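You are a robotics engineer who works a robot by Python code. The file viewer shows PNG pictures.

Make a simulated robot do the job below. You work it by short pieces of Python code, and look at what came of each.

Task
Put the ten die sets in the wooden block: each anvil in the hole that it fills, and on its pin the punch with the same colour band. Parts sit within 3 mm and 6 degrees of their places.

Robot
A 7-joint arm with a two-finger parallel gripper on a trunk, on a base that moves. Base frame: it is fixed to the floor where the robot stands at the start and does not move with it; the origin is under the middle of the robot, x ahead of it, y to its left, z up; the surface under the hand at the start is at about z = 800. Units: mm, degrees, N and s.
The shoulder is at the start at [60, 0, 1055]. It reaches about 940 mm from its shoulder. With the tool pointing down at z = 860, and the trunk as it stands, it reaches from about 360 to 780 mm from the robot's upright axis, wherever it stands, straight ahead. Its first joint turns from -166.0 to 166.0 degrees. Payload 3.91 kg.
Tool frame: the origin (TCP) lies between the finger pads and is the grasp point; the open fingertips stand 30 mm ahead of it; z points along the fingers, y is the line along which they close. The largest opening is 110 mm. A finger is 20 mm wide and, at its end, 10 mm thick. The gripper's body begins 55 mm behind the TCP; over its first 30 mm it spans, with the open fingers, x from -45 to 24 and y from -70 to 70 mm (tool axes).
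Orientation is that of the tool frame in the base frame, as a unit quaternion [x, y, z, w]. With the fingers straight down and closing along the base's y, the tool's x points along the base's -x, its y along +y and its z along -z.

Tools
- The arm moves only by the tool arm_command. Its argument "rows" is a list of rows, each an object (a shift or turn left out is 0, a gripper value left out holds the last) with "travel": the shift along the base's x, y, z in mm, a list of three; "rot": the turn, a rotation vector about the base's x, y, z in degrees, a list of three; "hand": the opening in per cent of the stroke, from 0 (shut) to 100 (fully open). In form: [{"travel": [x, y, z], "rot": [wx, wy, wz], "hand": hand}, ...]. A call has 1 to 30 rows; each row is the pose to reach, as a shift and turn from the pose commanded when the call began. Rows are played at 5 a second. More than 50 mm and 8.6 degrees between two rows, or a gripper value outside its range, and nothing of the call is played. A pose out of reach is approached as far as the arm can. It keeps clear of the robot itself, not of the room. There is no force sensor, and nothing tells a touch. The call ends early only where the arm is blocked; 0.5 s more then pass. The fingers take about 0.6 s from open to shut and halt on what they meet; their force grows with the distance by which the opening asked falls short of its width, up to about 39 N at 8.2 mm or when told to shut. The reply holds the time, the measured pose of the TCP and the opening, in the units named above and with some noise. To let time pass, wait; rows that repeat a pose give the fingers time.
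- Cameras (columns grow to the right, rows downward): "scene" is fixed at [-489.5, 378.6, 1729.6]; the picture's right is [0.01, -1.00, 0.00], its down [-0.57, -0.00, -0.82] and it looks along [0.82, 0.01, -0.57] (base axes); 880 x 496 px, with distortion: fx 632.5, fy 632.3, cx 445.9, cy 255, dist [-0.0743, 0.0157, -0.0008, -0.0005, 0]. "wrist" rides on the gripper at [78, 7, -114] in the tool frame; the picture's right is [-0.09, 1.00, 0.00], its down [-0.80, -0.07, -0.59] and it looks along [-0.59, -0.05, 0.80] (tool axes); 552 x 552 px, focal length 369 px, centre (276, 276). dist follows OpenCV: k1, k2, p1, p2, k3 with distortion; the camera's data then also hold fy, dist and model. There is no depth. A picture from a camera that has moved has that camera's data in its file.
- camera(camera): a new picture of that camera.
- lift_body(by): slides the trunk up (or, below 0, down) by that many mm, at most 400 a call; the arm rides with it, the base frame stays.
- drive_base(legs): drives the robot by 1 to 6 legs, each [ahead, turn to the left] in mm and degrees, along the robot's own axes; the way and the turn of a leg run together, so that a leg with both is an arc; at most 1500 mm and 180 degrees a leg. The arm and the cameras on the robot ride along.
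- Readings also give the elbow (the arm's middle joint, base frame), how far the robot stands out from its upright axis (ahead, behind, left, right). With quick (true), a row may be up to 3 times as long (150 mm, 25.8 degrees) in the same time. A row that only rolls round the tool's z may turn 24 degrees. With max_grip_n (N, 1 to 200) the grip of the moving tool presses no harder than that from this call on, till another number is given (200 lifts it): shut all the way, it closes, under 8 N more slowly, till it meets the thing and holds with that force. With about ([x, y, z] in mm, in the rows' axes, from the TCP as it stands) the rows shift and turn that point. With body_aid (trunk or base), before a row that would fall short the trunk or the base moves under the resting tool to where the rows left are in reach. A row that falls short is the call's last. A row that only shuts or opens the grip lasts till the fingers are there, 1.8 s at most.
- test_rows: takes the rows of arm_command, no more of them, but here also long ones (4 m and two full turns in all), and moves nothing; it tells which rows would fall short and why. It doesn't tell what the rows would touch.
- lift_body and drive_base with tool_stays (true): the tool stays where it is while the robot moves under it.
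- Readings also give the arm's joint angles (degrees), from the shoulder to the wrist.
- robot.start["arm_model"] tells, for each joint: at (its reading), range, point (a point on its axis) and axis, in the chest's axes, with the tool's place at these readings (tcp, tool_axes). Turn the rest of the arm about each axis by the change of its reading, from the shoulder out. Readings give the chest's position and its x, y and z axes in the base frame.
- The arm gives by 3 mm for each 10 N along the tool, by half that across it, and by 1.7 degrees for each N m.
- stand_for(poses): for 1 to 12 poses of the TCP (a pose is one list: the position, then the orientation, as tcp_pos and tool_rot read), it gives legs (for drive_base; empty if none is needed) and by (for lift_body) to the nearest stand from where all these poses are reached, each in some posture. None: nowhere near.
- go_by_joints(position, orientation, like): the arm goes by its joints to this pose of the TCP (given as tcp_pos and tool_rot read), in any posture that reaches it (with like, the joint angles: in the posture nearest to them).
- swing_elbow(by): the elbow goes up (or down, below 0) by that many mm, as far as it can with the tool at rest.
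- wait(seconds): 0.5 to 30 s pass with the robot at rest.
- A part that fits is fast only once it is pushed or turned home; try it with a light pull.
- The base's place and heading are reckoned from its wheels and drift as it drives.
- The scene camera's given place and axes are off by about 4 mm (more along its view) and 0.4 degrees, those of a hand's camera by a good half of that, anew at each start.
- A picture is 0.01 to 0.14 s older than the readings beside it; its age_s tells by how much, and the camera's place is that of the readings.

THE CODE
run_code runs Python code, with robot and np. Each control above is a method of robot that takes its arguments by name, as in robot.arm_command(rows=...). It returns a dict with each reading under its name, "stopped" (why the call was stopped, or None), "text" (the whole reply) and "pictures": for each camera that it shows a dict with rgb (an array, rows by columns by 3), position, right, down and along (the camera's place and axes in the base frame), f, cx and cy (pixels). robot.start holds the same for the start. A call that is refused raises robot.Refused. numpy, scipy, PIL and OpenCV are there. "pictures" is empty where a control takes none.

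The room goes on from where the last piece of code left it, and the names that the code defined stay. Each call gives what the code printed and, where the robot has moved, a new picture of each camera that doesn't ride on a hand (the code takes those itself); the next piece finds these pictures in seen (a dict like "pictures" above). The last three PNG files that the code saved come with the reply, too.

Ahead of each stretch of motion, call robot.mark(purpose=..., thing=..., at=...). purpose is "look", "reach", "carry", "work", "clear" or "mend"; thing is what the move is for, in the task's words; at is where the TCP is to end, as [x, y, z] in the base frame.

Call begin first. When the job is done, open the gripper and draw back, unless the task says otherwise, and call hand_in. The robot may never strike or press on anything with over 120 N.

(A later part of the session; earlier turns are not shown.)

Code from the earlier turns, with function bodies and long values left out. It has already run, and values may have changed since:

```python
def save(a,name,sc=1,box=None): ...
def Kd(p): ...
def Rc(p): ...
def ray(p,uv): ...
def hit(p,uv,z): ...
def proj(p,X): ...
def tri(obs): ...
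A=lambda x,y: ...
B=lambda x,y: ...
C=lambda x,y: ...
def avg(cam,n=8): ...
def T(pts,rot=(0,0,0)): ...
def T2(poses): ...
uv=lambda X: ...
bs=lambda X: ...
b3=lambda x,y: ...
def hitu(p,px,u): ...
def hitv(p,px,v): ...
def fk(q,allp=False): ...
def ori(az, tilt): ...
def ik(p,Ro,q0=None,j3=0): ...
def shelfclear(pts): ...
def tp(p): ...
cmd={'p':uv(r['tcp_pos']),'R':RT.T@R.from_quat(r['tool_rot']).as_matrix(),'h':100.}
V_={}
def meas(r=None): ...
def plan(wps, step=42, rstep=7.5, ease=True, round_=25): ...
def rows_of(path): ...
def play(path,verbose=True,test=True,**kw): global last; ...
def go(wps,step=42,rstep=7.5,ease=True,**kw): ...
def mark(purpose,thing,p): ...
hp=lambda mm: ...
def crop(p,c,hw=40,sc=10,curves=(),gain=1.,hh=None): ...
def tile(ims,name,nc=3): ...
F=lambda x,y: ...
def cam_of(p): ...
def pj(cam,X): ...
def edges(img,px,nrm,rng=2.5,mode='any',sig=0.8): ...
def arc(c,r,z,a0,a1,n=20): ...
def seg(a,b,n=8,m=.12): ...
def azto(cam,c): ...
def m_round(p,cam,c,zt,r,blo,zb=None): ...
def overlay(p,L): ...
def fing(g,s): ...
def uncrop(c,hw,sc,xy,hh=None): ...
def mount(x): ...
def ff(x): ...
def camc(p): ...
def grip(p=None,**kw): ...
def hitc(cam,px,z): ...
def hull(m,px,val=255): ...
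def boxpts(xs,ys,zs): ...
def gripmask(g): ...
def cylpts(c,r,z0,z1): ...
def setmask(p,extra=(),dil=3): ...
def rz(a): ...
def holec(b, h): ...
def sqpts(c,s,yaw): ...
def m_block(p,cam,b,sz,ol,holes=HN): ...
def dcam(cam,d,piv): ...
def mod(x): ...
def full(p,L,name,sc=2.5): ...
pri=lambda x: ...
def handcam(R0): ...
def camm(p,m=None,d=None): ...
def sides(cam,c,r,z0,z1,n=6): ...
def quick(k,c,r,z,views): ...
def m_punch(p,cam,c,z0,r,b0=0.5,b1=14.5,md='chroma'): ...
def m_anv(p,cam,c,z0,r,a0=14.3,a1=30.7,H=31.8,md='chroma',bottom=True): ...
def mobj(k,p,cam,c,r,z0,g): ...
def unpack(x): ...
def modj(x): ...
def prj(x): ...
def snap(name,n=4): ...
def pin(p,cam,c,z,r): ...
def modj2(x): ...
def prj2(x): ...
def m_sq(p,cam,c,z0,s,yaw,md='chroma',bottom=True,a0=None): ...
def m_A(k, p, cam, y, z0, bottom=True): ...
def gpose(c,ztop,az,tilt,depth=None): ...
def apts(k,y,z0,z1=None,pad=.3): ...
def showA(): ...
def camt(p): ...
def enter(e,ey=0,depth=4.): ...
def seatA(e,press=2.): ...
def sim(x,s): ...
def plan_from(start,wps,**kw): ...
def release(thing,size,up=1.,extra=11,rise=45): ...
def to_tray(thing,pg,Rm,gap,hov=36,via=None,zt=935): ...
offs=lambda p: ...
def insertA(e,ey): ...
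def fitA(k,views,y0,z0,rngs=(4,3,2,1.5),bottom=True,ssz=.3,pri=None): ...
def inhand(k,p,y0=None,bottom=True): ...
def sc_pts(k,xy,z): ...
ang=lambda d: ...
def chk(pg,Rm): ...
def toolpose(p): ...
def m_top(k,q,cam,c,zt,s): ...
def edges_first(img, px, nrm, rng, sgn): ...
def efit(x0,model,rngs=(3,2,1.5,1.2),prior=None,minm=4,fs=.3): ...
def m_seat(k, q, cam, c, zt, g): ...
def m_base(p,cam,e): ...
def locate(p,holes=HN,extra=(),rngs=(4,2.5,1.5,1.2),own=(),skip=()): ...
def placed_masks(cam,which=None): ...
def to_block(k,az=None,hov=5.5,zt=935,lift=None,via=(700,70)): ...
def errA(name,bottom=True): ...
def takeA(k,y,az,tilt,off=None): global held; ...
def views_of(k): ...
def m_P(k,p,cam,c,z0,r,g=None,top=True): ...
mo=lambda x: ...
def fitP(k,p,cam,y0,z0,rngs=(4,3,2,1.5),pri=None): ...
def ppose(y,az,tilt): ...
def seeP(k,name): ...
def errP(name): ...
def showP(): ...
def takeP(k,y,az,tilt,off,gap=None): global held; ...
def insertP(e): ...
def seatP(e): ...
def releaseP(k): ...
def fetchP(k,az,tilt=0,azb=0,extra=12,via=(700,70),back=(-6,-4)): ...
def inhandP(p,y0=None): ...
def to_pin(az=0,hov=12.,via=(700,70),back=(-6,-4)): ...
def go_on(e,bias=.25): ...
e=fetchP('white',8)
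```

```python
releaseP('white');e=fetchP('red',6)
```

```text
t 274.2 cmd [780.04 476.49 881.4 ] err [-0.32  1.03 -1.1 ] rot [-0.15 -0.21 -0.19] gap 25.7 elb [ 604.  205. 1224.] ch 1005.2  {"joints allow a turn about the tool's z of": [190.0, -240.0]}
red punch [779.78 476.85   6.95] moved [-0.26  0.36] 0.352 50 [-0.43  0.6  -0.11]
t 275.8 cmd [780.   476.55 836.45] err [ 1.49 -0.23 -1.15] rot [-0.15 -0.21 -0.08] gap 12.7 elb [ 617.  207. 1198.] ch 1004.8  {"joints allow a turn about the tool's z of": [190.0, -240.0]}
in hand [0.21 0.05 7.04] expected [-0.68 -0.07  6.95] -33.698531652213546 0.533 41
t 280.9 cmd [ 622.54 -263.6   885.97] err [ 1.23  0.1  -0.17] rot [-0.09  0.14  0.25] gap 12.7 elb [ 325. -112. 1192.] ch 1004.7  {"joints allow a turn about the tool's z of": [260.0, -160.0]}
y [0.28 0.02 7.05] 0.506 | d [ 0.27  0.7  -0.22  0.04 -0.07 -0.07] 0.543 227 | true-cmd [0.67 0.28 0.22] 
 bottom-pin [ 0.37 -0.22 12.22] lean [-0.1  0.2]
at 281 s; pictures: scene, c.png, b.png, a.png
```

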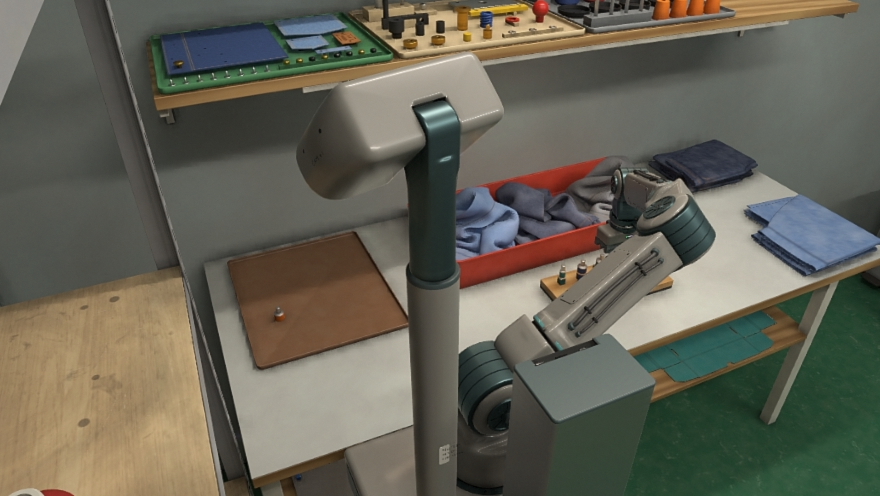

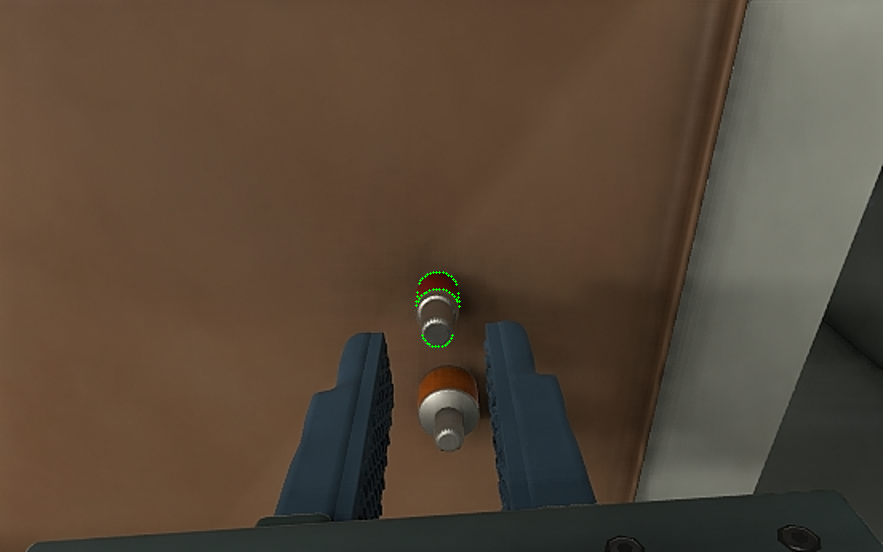

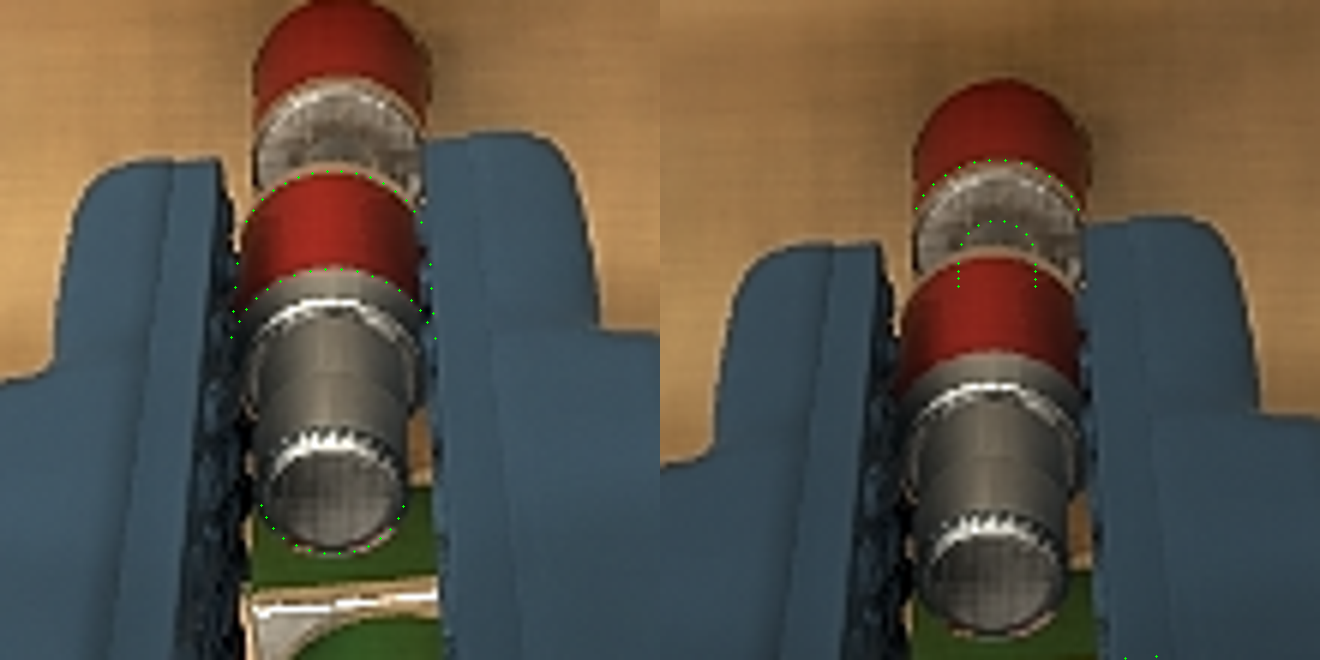

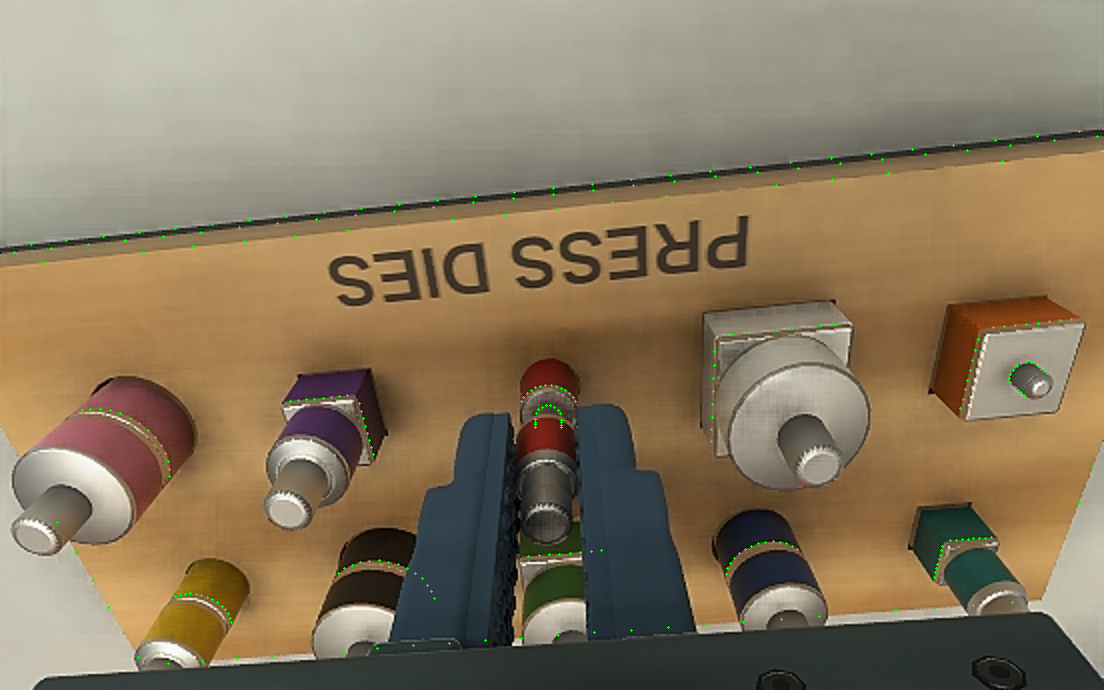

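```python
print(go_on(e,.1))
```

```text
t 281.9 cmd [ 622.37 -263.37  878.11] err [ 0.43 -0.35 -0.21] rot [-0.09  0.14  0.25] gap 12.7 elb [ 321. -113. 1190.] ch 1004.7  {"joints allow a turn about the tool's z of": [260.0, -160.0]}
y [0.28 0.01 7.05] 0.532 | d [-0.31  0.71 -0.52 -0.07  0.05 -0.03] 0.438 212 | true-cmd [-0.1   0.22 -0.59] 
 bottom-pin [-0.62 -0.06  3.55] lean [-0.14  0.3 ]
t 282.7 cmd [ 622.62 -263.35  872.57] err [0.28 0.12 2.73] rot [-0.2   0.16  0.25] gap 12.7 elb [ 320. -115. 1182.] ch 1005.2  {"joints allow a turn about the tool's z of": [260.0, -160.0]}
y [0.23 0.   7.04] 0.455 | d [-0.09  1.21  0.21 -0.03  0.   -0.03] 0.464 200 | true-cmd [0.19 0.95 1.59] 
 bottom-pin [-0.09  0.66  0.19] lean [-0.17  0.21]
True
at 283 s; pictures: scene, b.png, a.png
```

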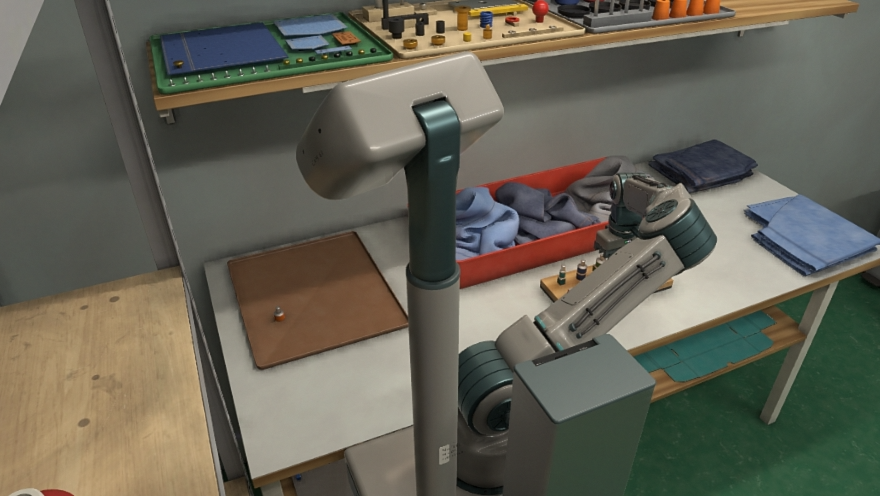

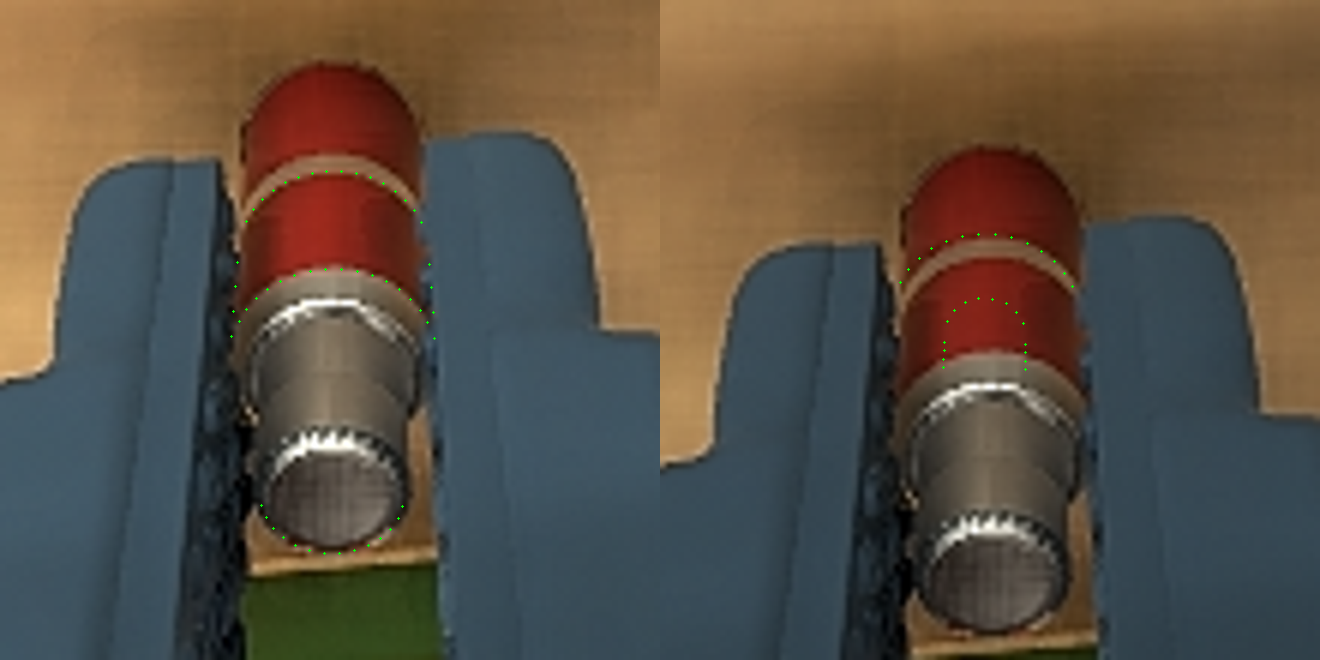

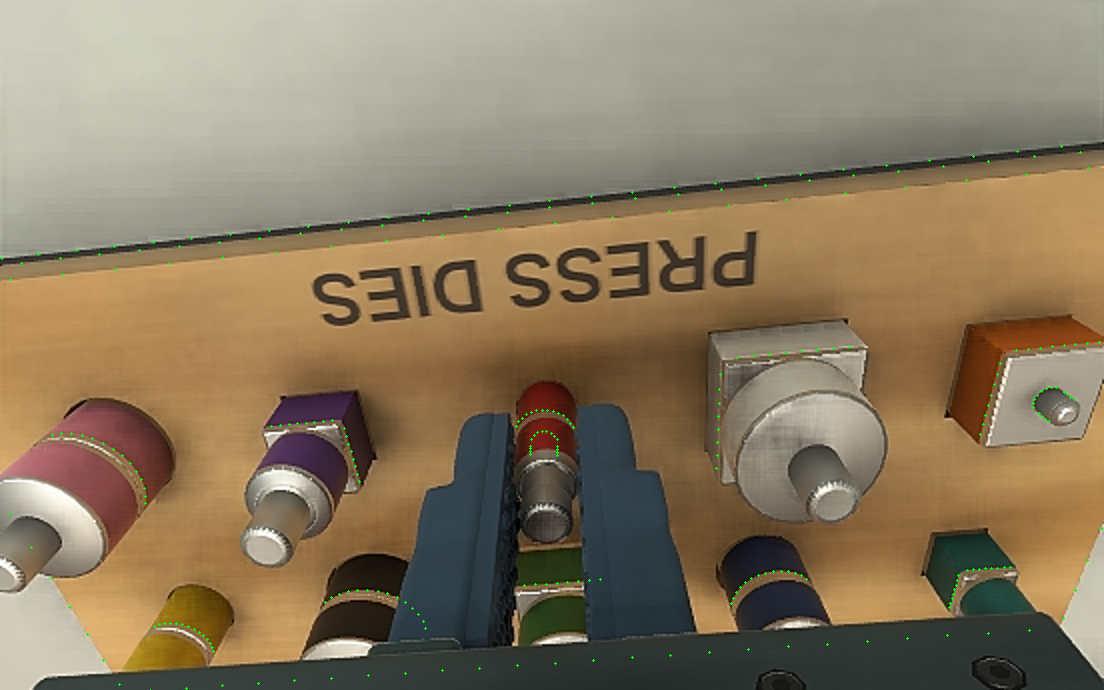

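```python
releaseP('red'); e=fetchP('orange',6)
print(e, cmd)
```

```text
t 288.8 cmd [820.01 480.98 881.4 ] err [-1.37  1.53 -0.6 ] rot [-0.11  0.02 -0.19] gap 33.8 elb [ 620.  217. 1198.] ch 1005.5  {"joints allow a turn about the tool's z of": [190.0, -230.0]}
orange punch [820.32 480.65  10.87] moved [ 0.3  -0.33] 0.678 47 [-0.95  0.96 -0.26]
t 290.4 cmd [820.79 480.17 836.53] err [ 0.6   0.38 -1.03] rot [-0.11  0.02 -0.19] gap 21.0 elb [ 630.  218. 1179.] ch 1005.4  {"joints allow a turn about the tool's z of": [190.0, -230.0]}
in hand [-0.45 -0.05 11.05] expected [-0.63 -0.07 10.87] -33.30074235651898 0.697 40
t 294.9 cmd [ 621.75 -154.81  885.57] err [ 2.08 -1.3  -0.17] rot [ 0.11 -0.02  0.27] gap 21.0 elb [ 308.  -82. 1236.] ch 1004.3  {"joints allow a turn about the tool's z of": [270.0, -180.0]}
y [-0.66 -0.05 11.06] 0.687 | d [ 0.02  0.8  -0.15  0.14  0.05 -0.02] 0.398 124 | true-cmd [ 1.02 -0.07 -0.51] 
 bottom-pin [ 0.5  -0.33 11.49] lean [0.12 0.12]
[ 0.5  -0.33 11.49] {'p': array([ 621.75, -154.81,  885.57]), 'R': array([[-1.,  0.,  0.],
       [ 0.,  1.,  0.],
       [ 0.,  0., -1.]]), 'h': 0}
at 295 s; pictures: scene, c.png, b.png, a.png
```

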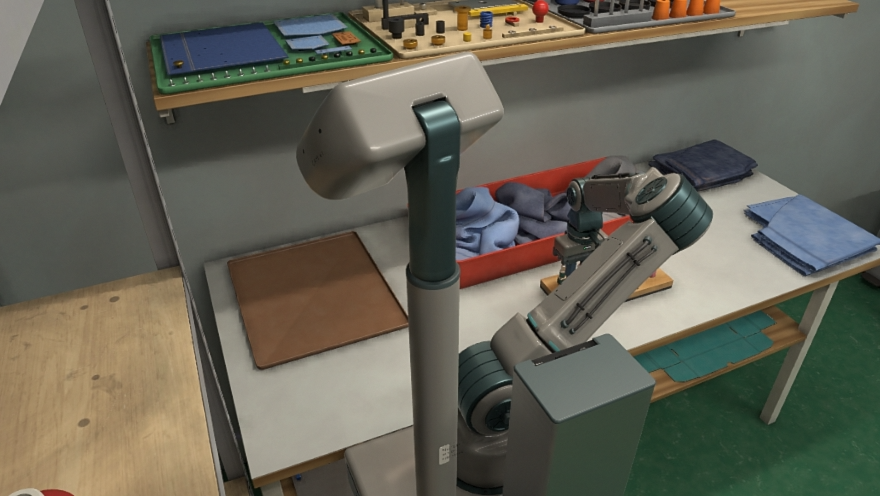

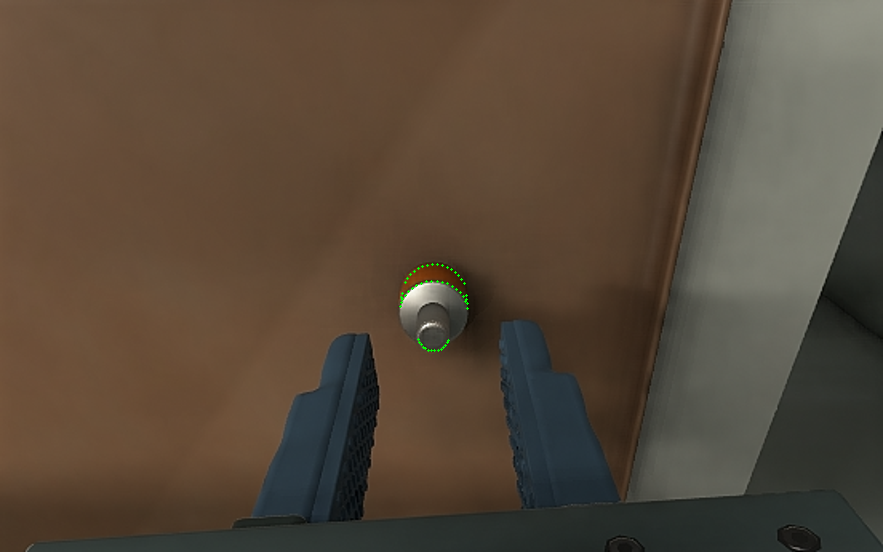

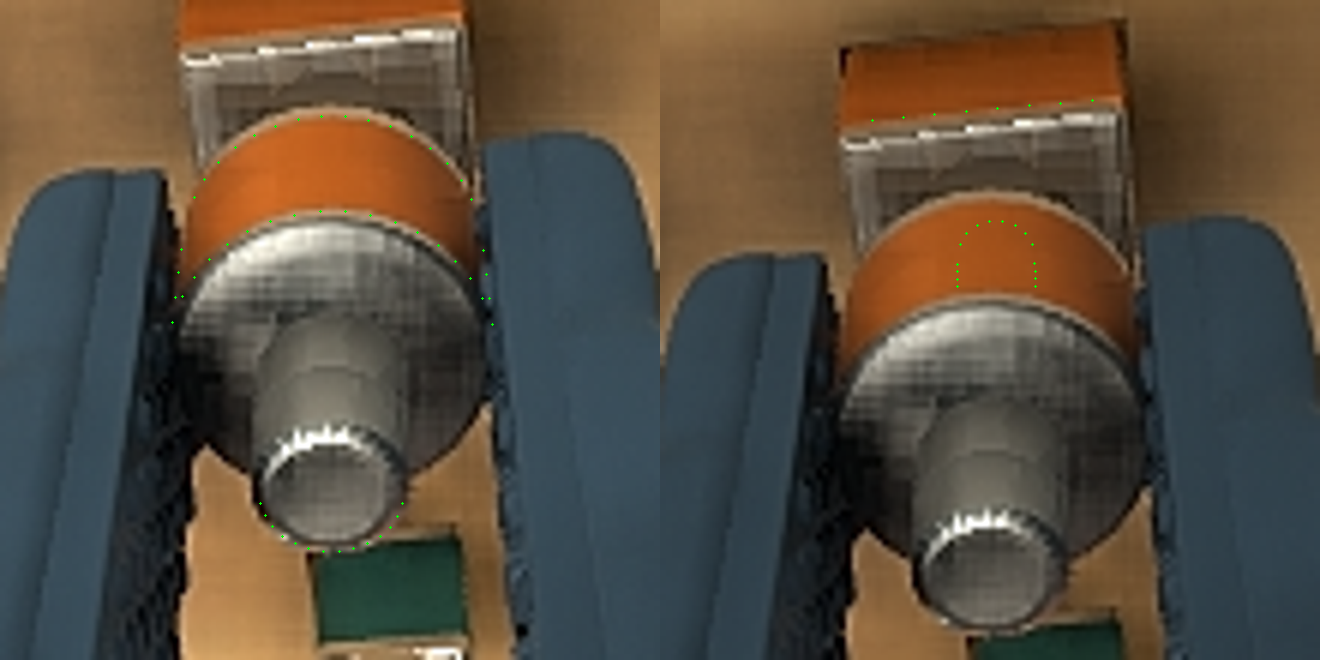

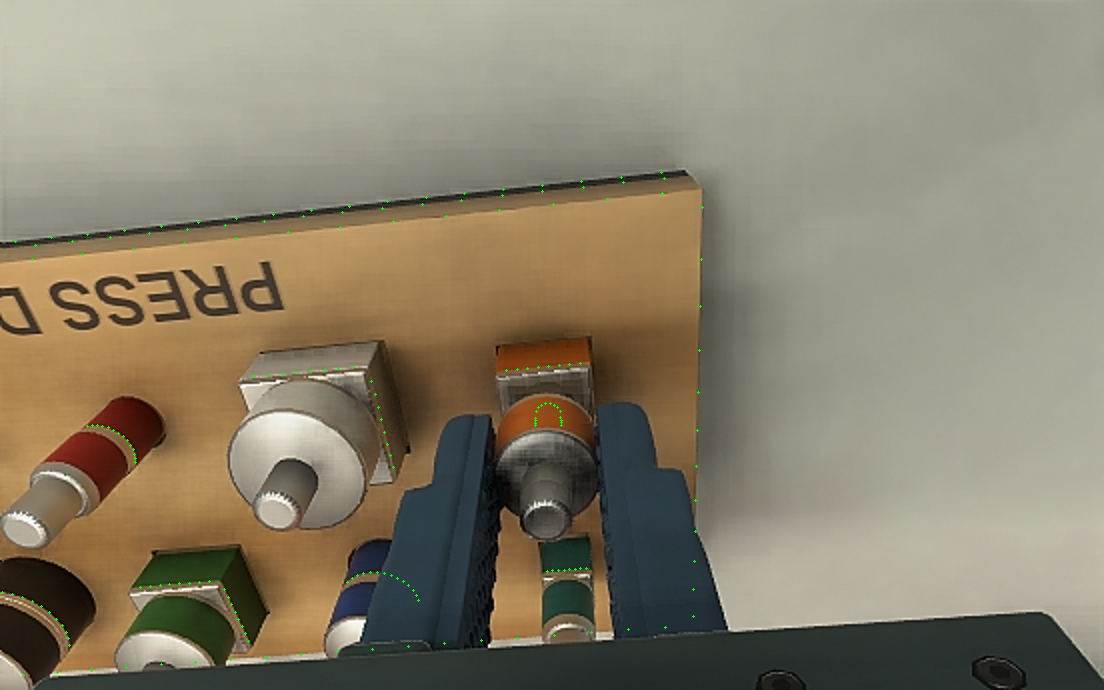

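```python
print(go_on(e,0.1))
```

```text
t 295.9 cmd [ 621.57 -154.58  878.08] err [-0.13 -1.24 -1.68] rot [ 0.11 -0.02  0.27] gap 21.0 elb [ 313.  -85. 1234.] ch 1004.3  {"joints allow a turn about the tool's z of": [270.0, -180.0]}
y [-0.79 -0.05 11.04] 0.56 | d [-0.01  0.25 -0.36  0.03  0.03  0.03] 0.378 118 | true-cmd [ 0.39 -0.27 -0.64] 
 bottom-pin [-0.43 -0.27  3.86] lean [0.18 0.09]
t 296.4 cmd [ 621.74 -154.47  872.22] err [ 1.24 -0.06  1.18] rot [-0.11  0.02  0.14] gap 21.0 elb [ 308.  -87. 1232.] ch 1004.7  {"joints allow a turn about the tool's z of": [270.0, -180.0]}
y [-0.82 -0.07 11.04] 0.627 | d [ 0.4   0.46  0.68  0.04 -0.05  0.01] 0.344 103 | true-cmd [0.76 0.52 1.59] 
 bottom-pin [0.1  0.49 0.24] lean [-0.03  0.04]
True
at 296 s; pictures: scene, b.png, a.png
```

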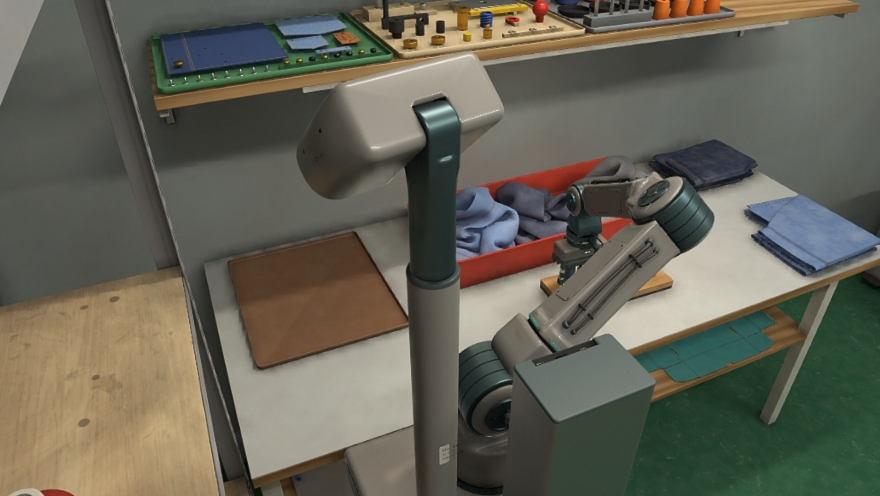

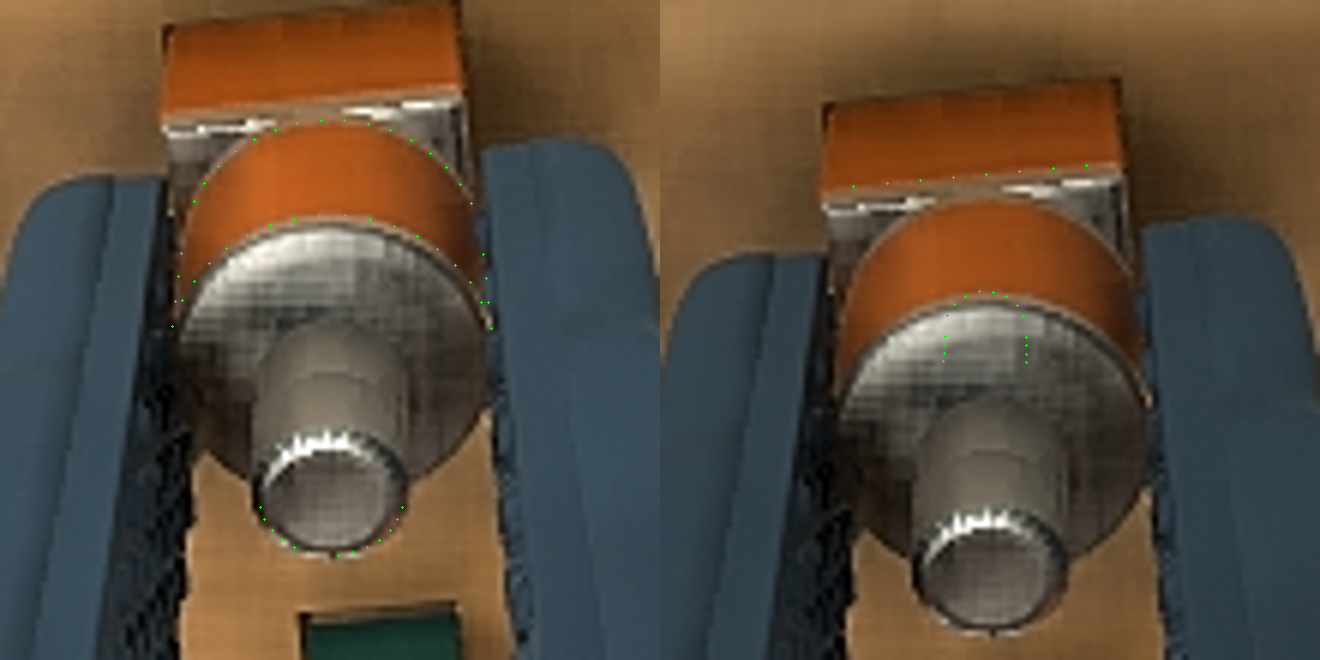

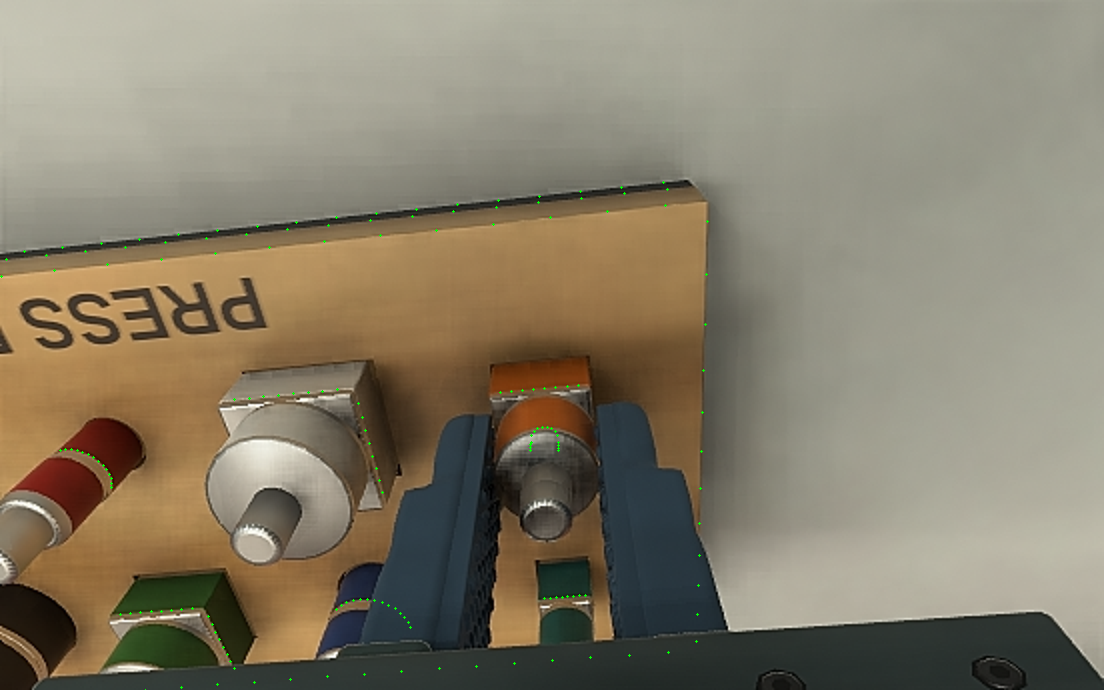

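```python
releaseP('orange')
print(cmd)
mark('clear','wooden block',[590,-250,975])
go([([620,-160,925],ori(0,0),cmd['h']),([590,-250,975],ori(0,4),100)])
p=snap('final'); full(p,[],'a.png')
```

```text
{'p': array([ 621.74, -154.47,  921.72]), 'R': array([[-1.,  0.,  0.],
       [ 0.,  1.,  0.],
       [ 0.,  0., -1.]]), 'h': 28.18181818181818}
t 299.2 cmd [ 590. -250.  975.] err [ 0.67 -0.08 -0.2 ] rot [ 0.19 -0.14 -0.06] gap 110.2 elb [ 273.  -82. 1237.] ch 1004.5  {"joints allow a turn about the tool's z of": [270.0, -160.0]}
at 299 s; pictures: scene, a.png
```

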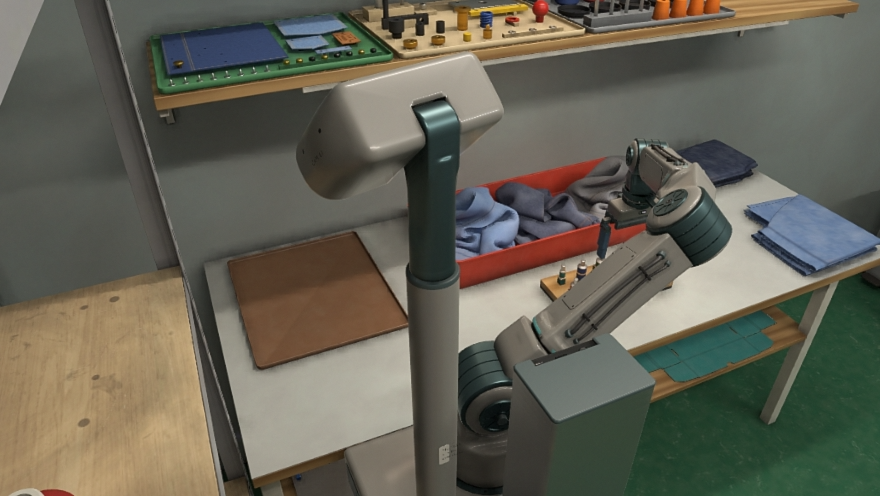

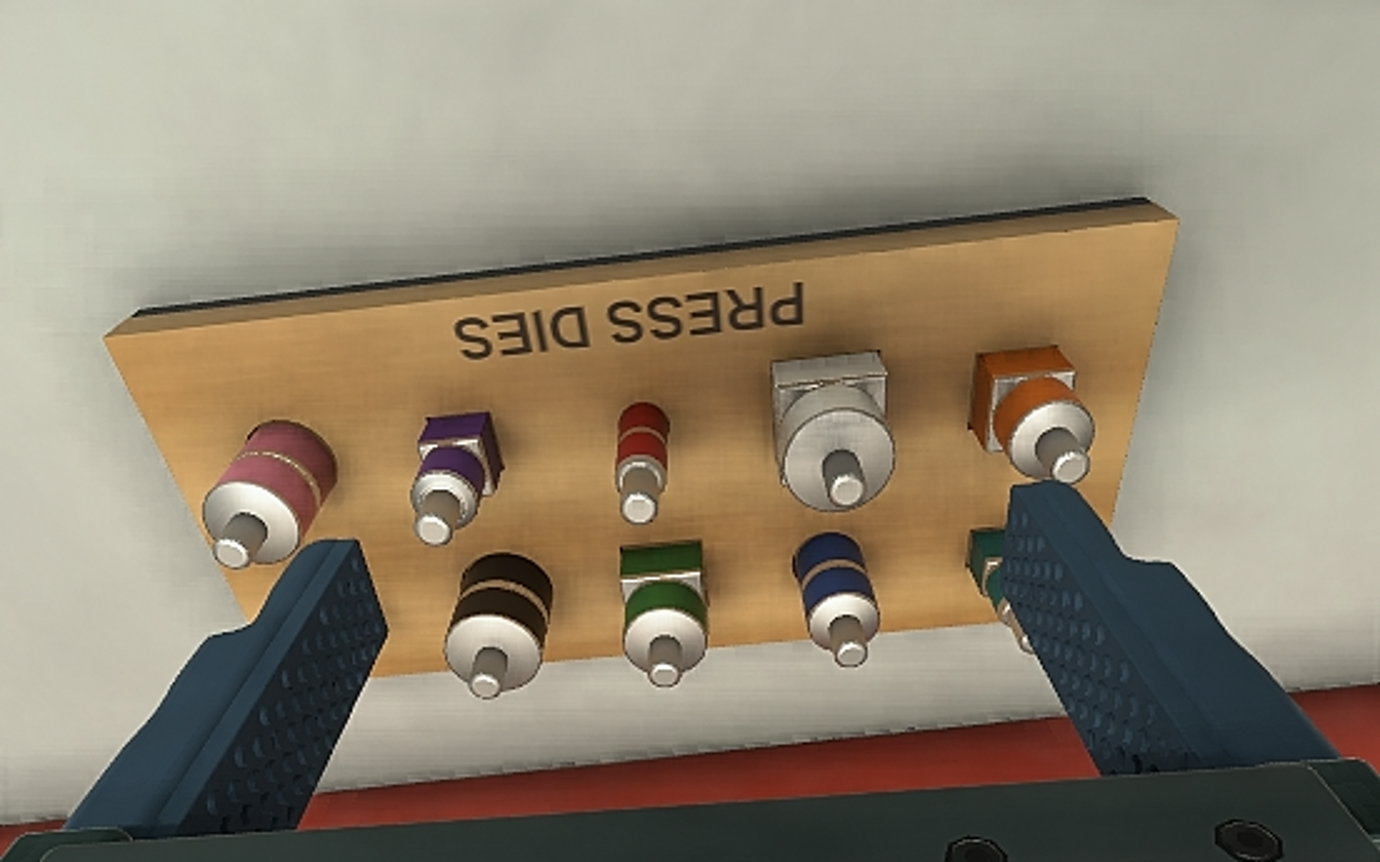

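```python
full(V_['hp_purple'],[],'a.png',2.0); full(V_['hp_red'],[],'b.png',2.0); full(V_['hp_white'],[],'c.png',2.0)
```

```text
at 299 s; pictures: a.png, b.png, c.png
```

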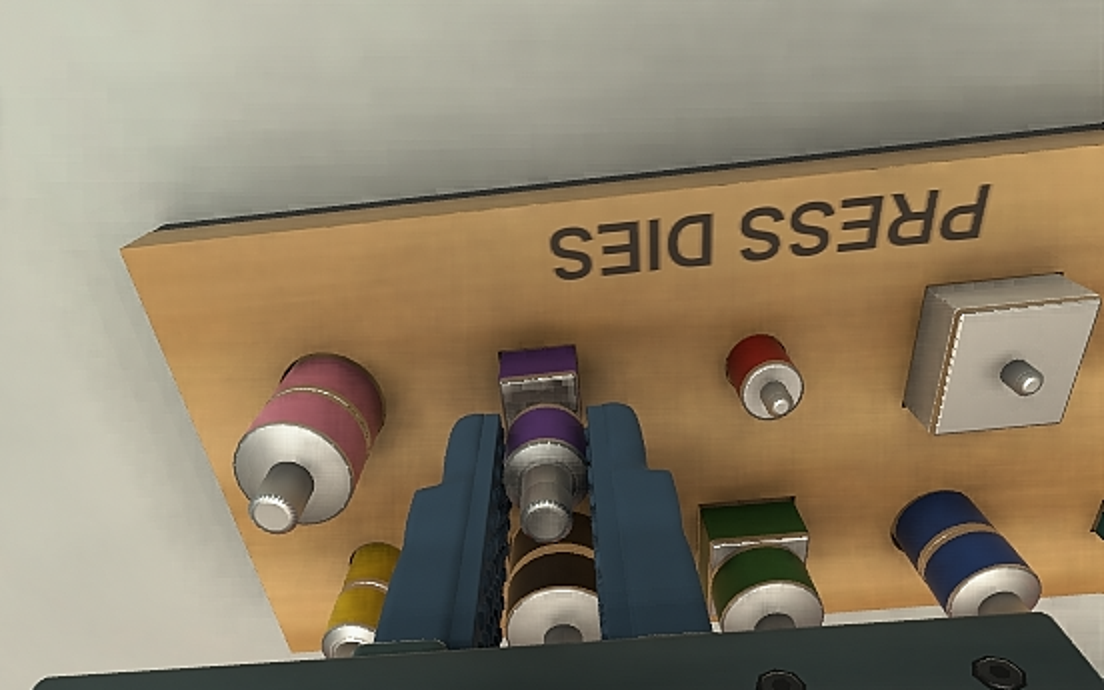

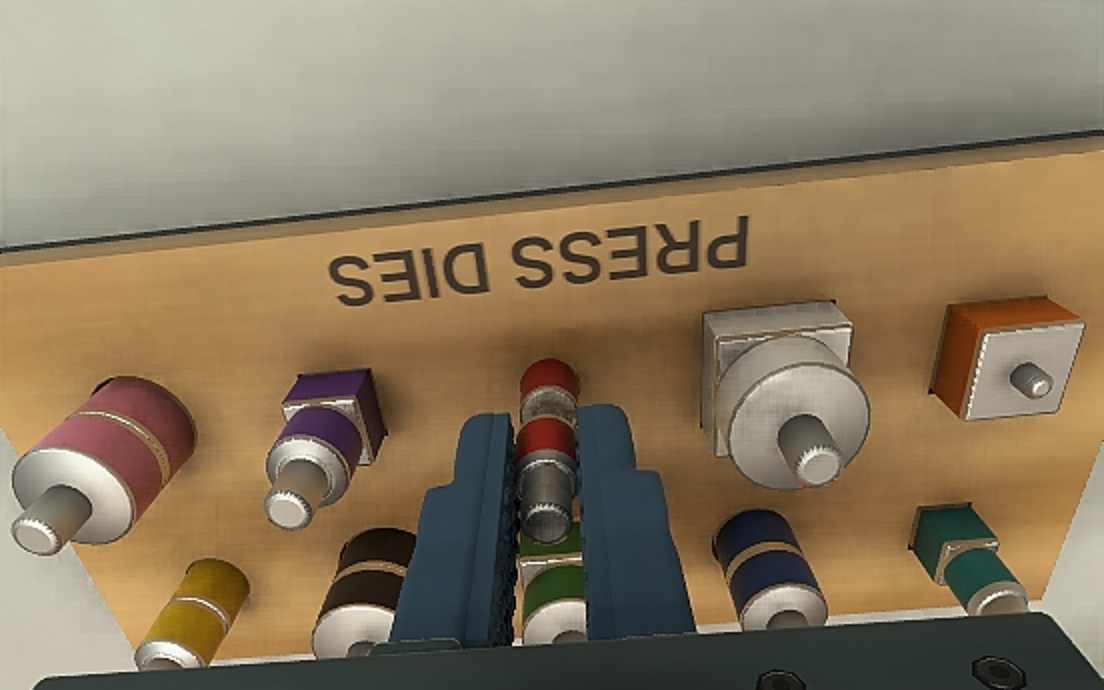

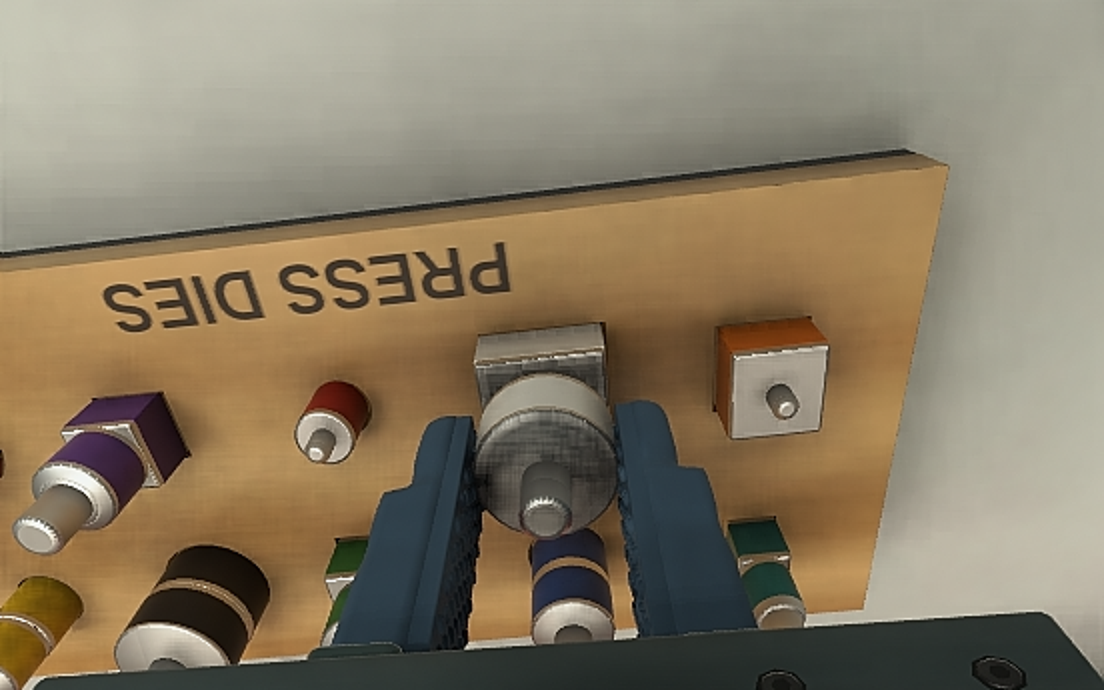

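Request:
hand_in()

```text
Handed in.
```

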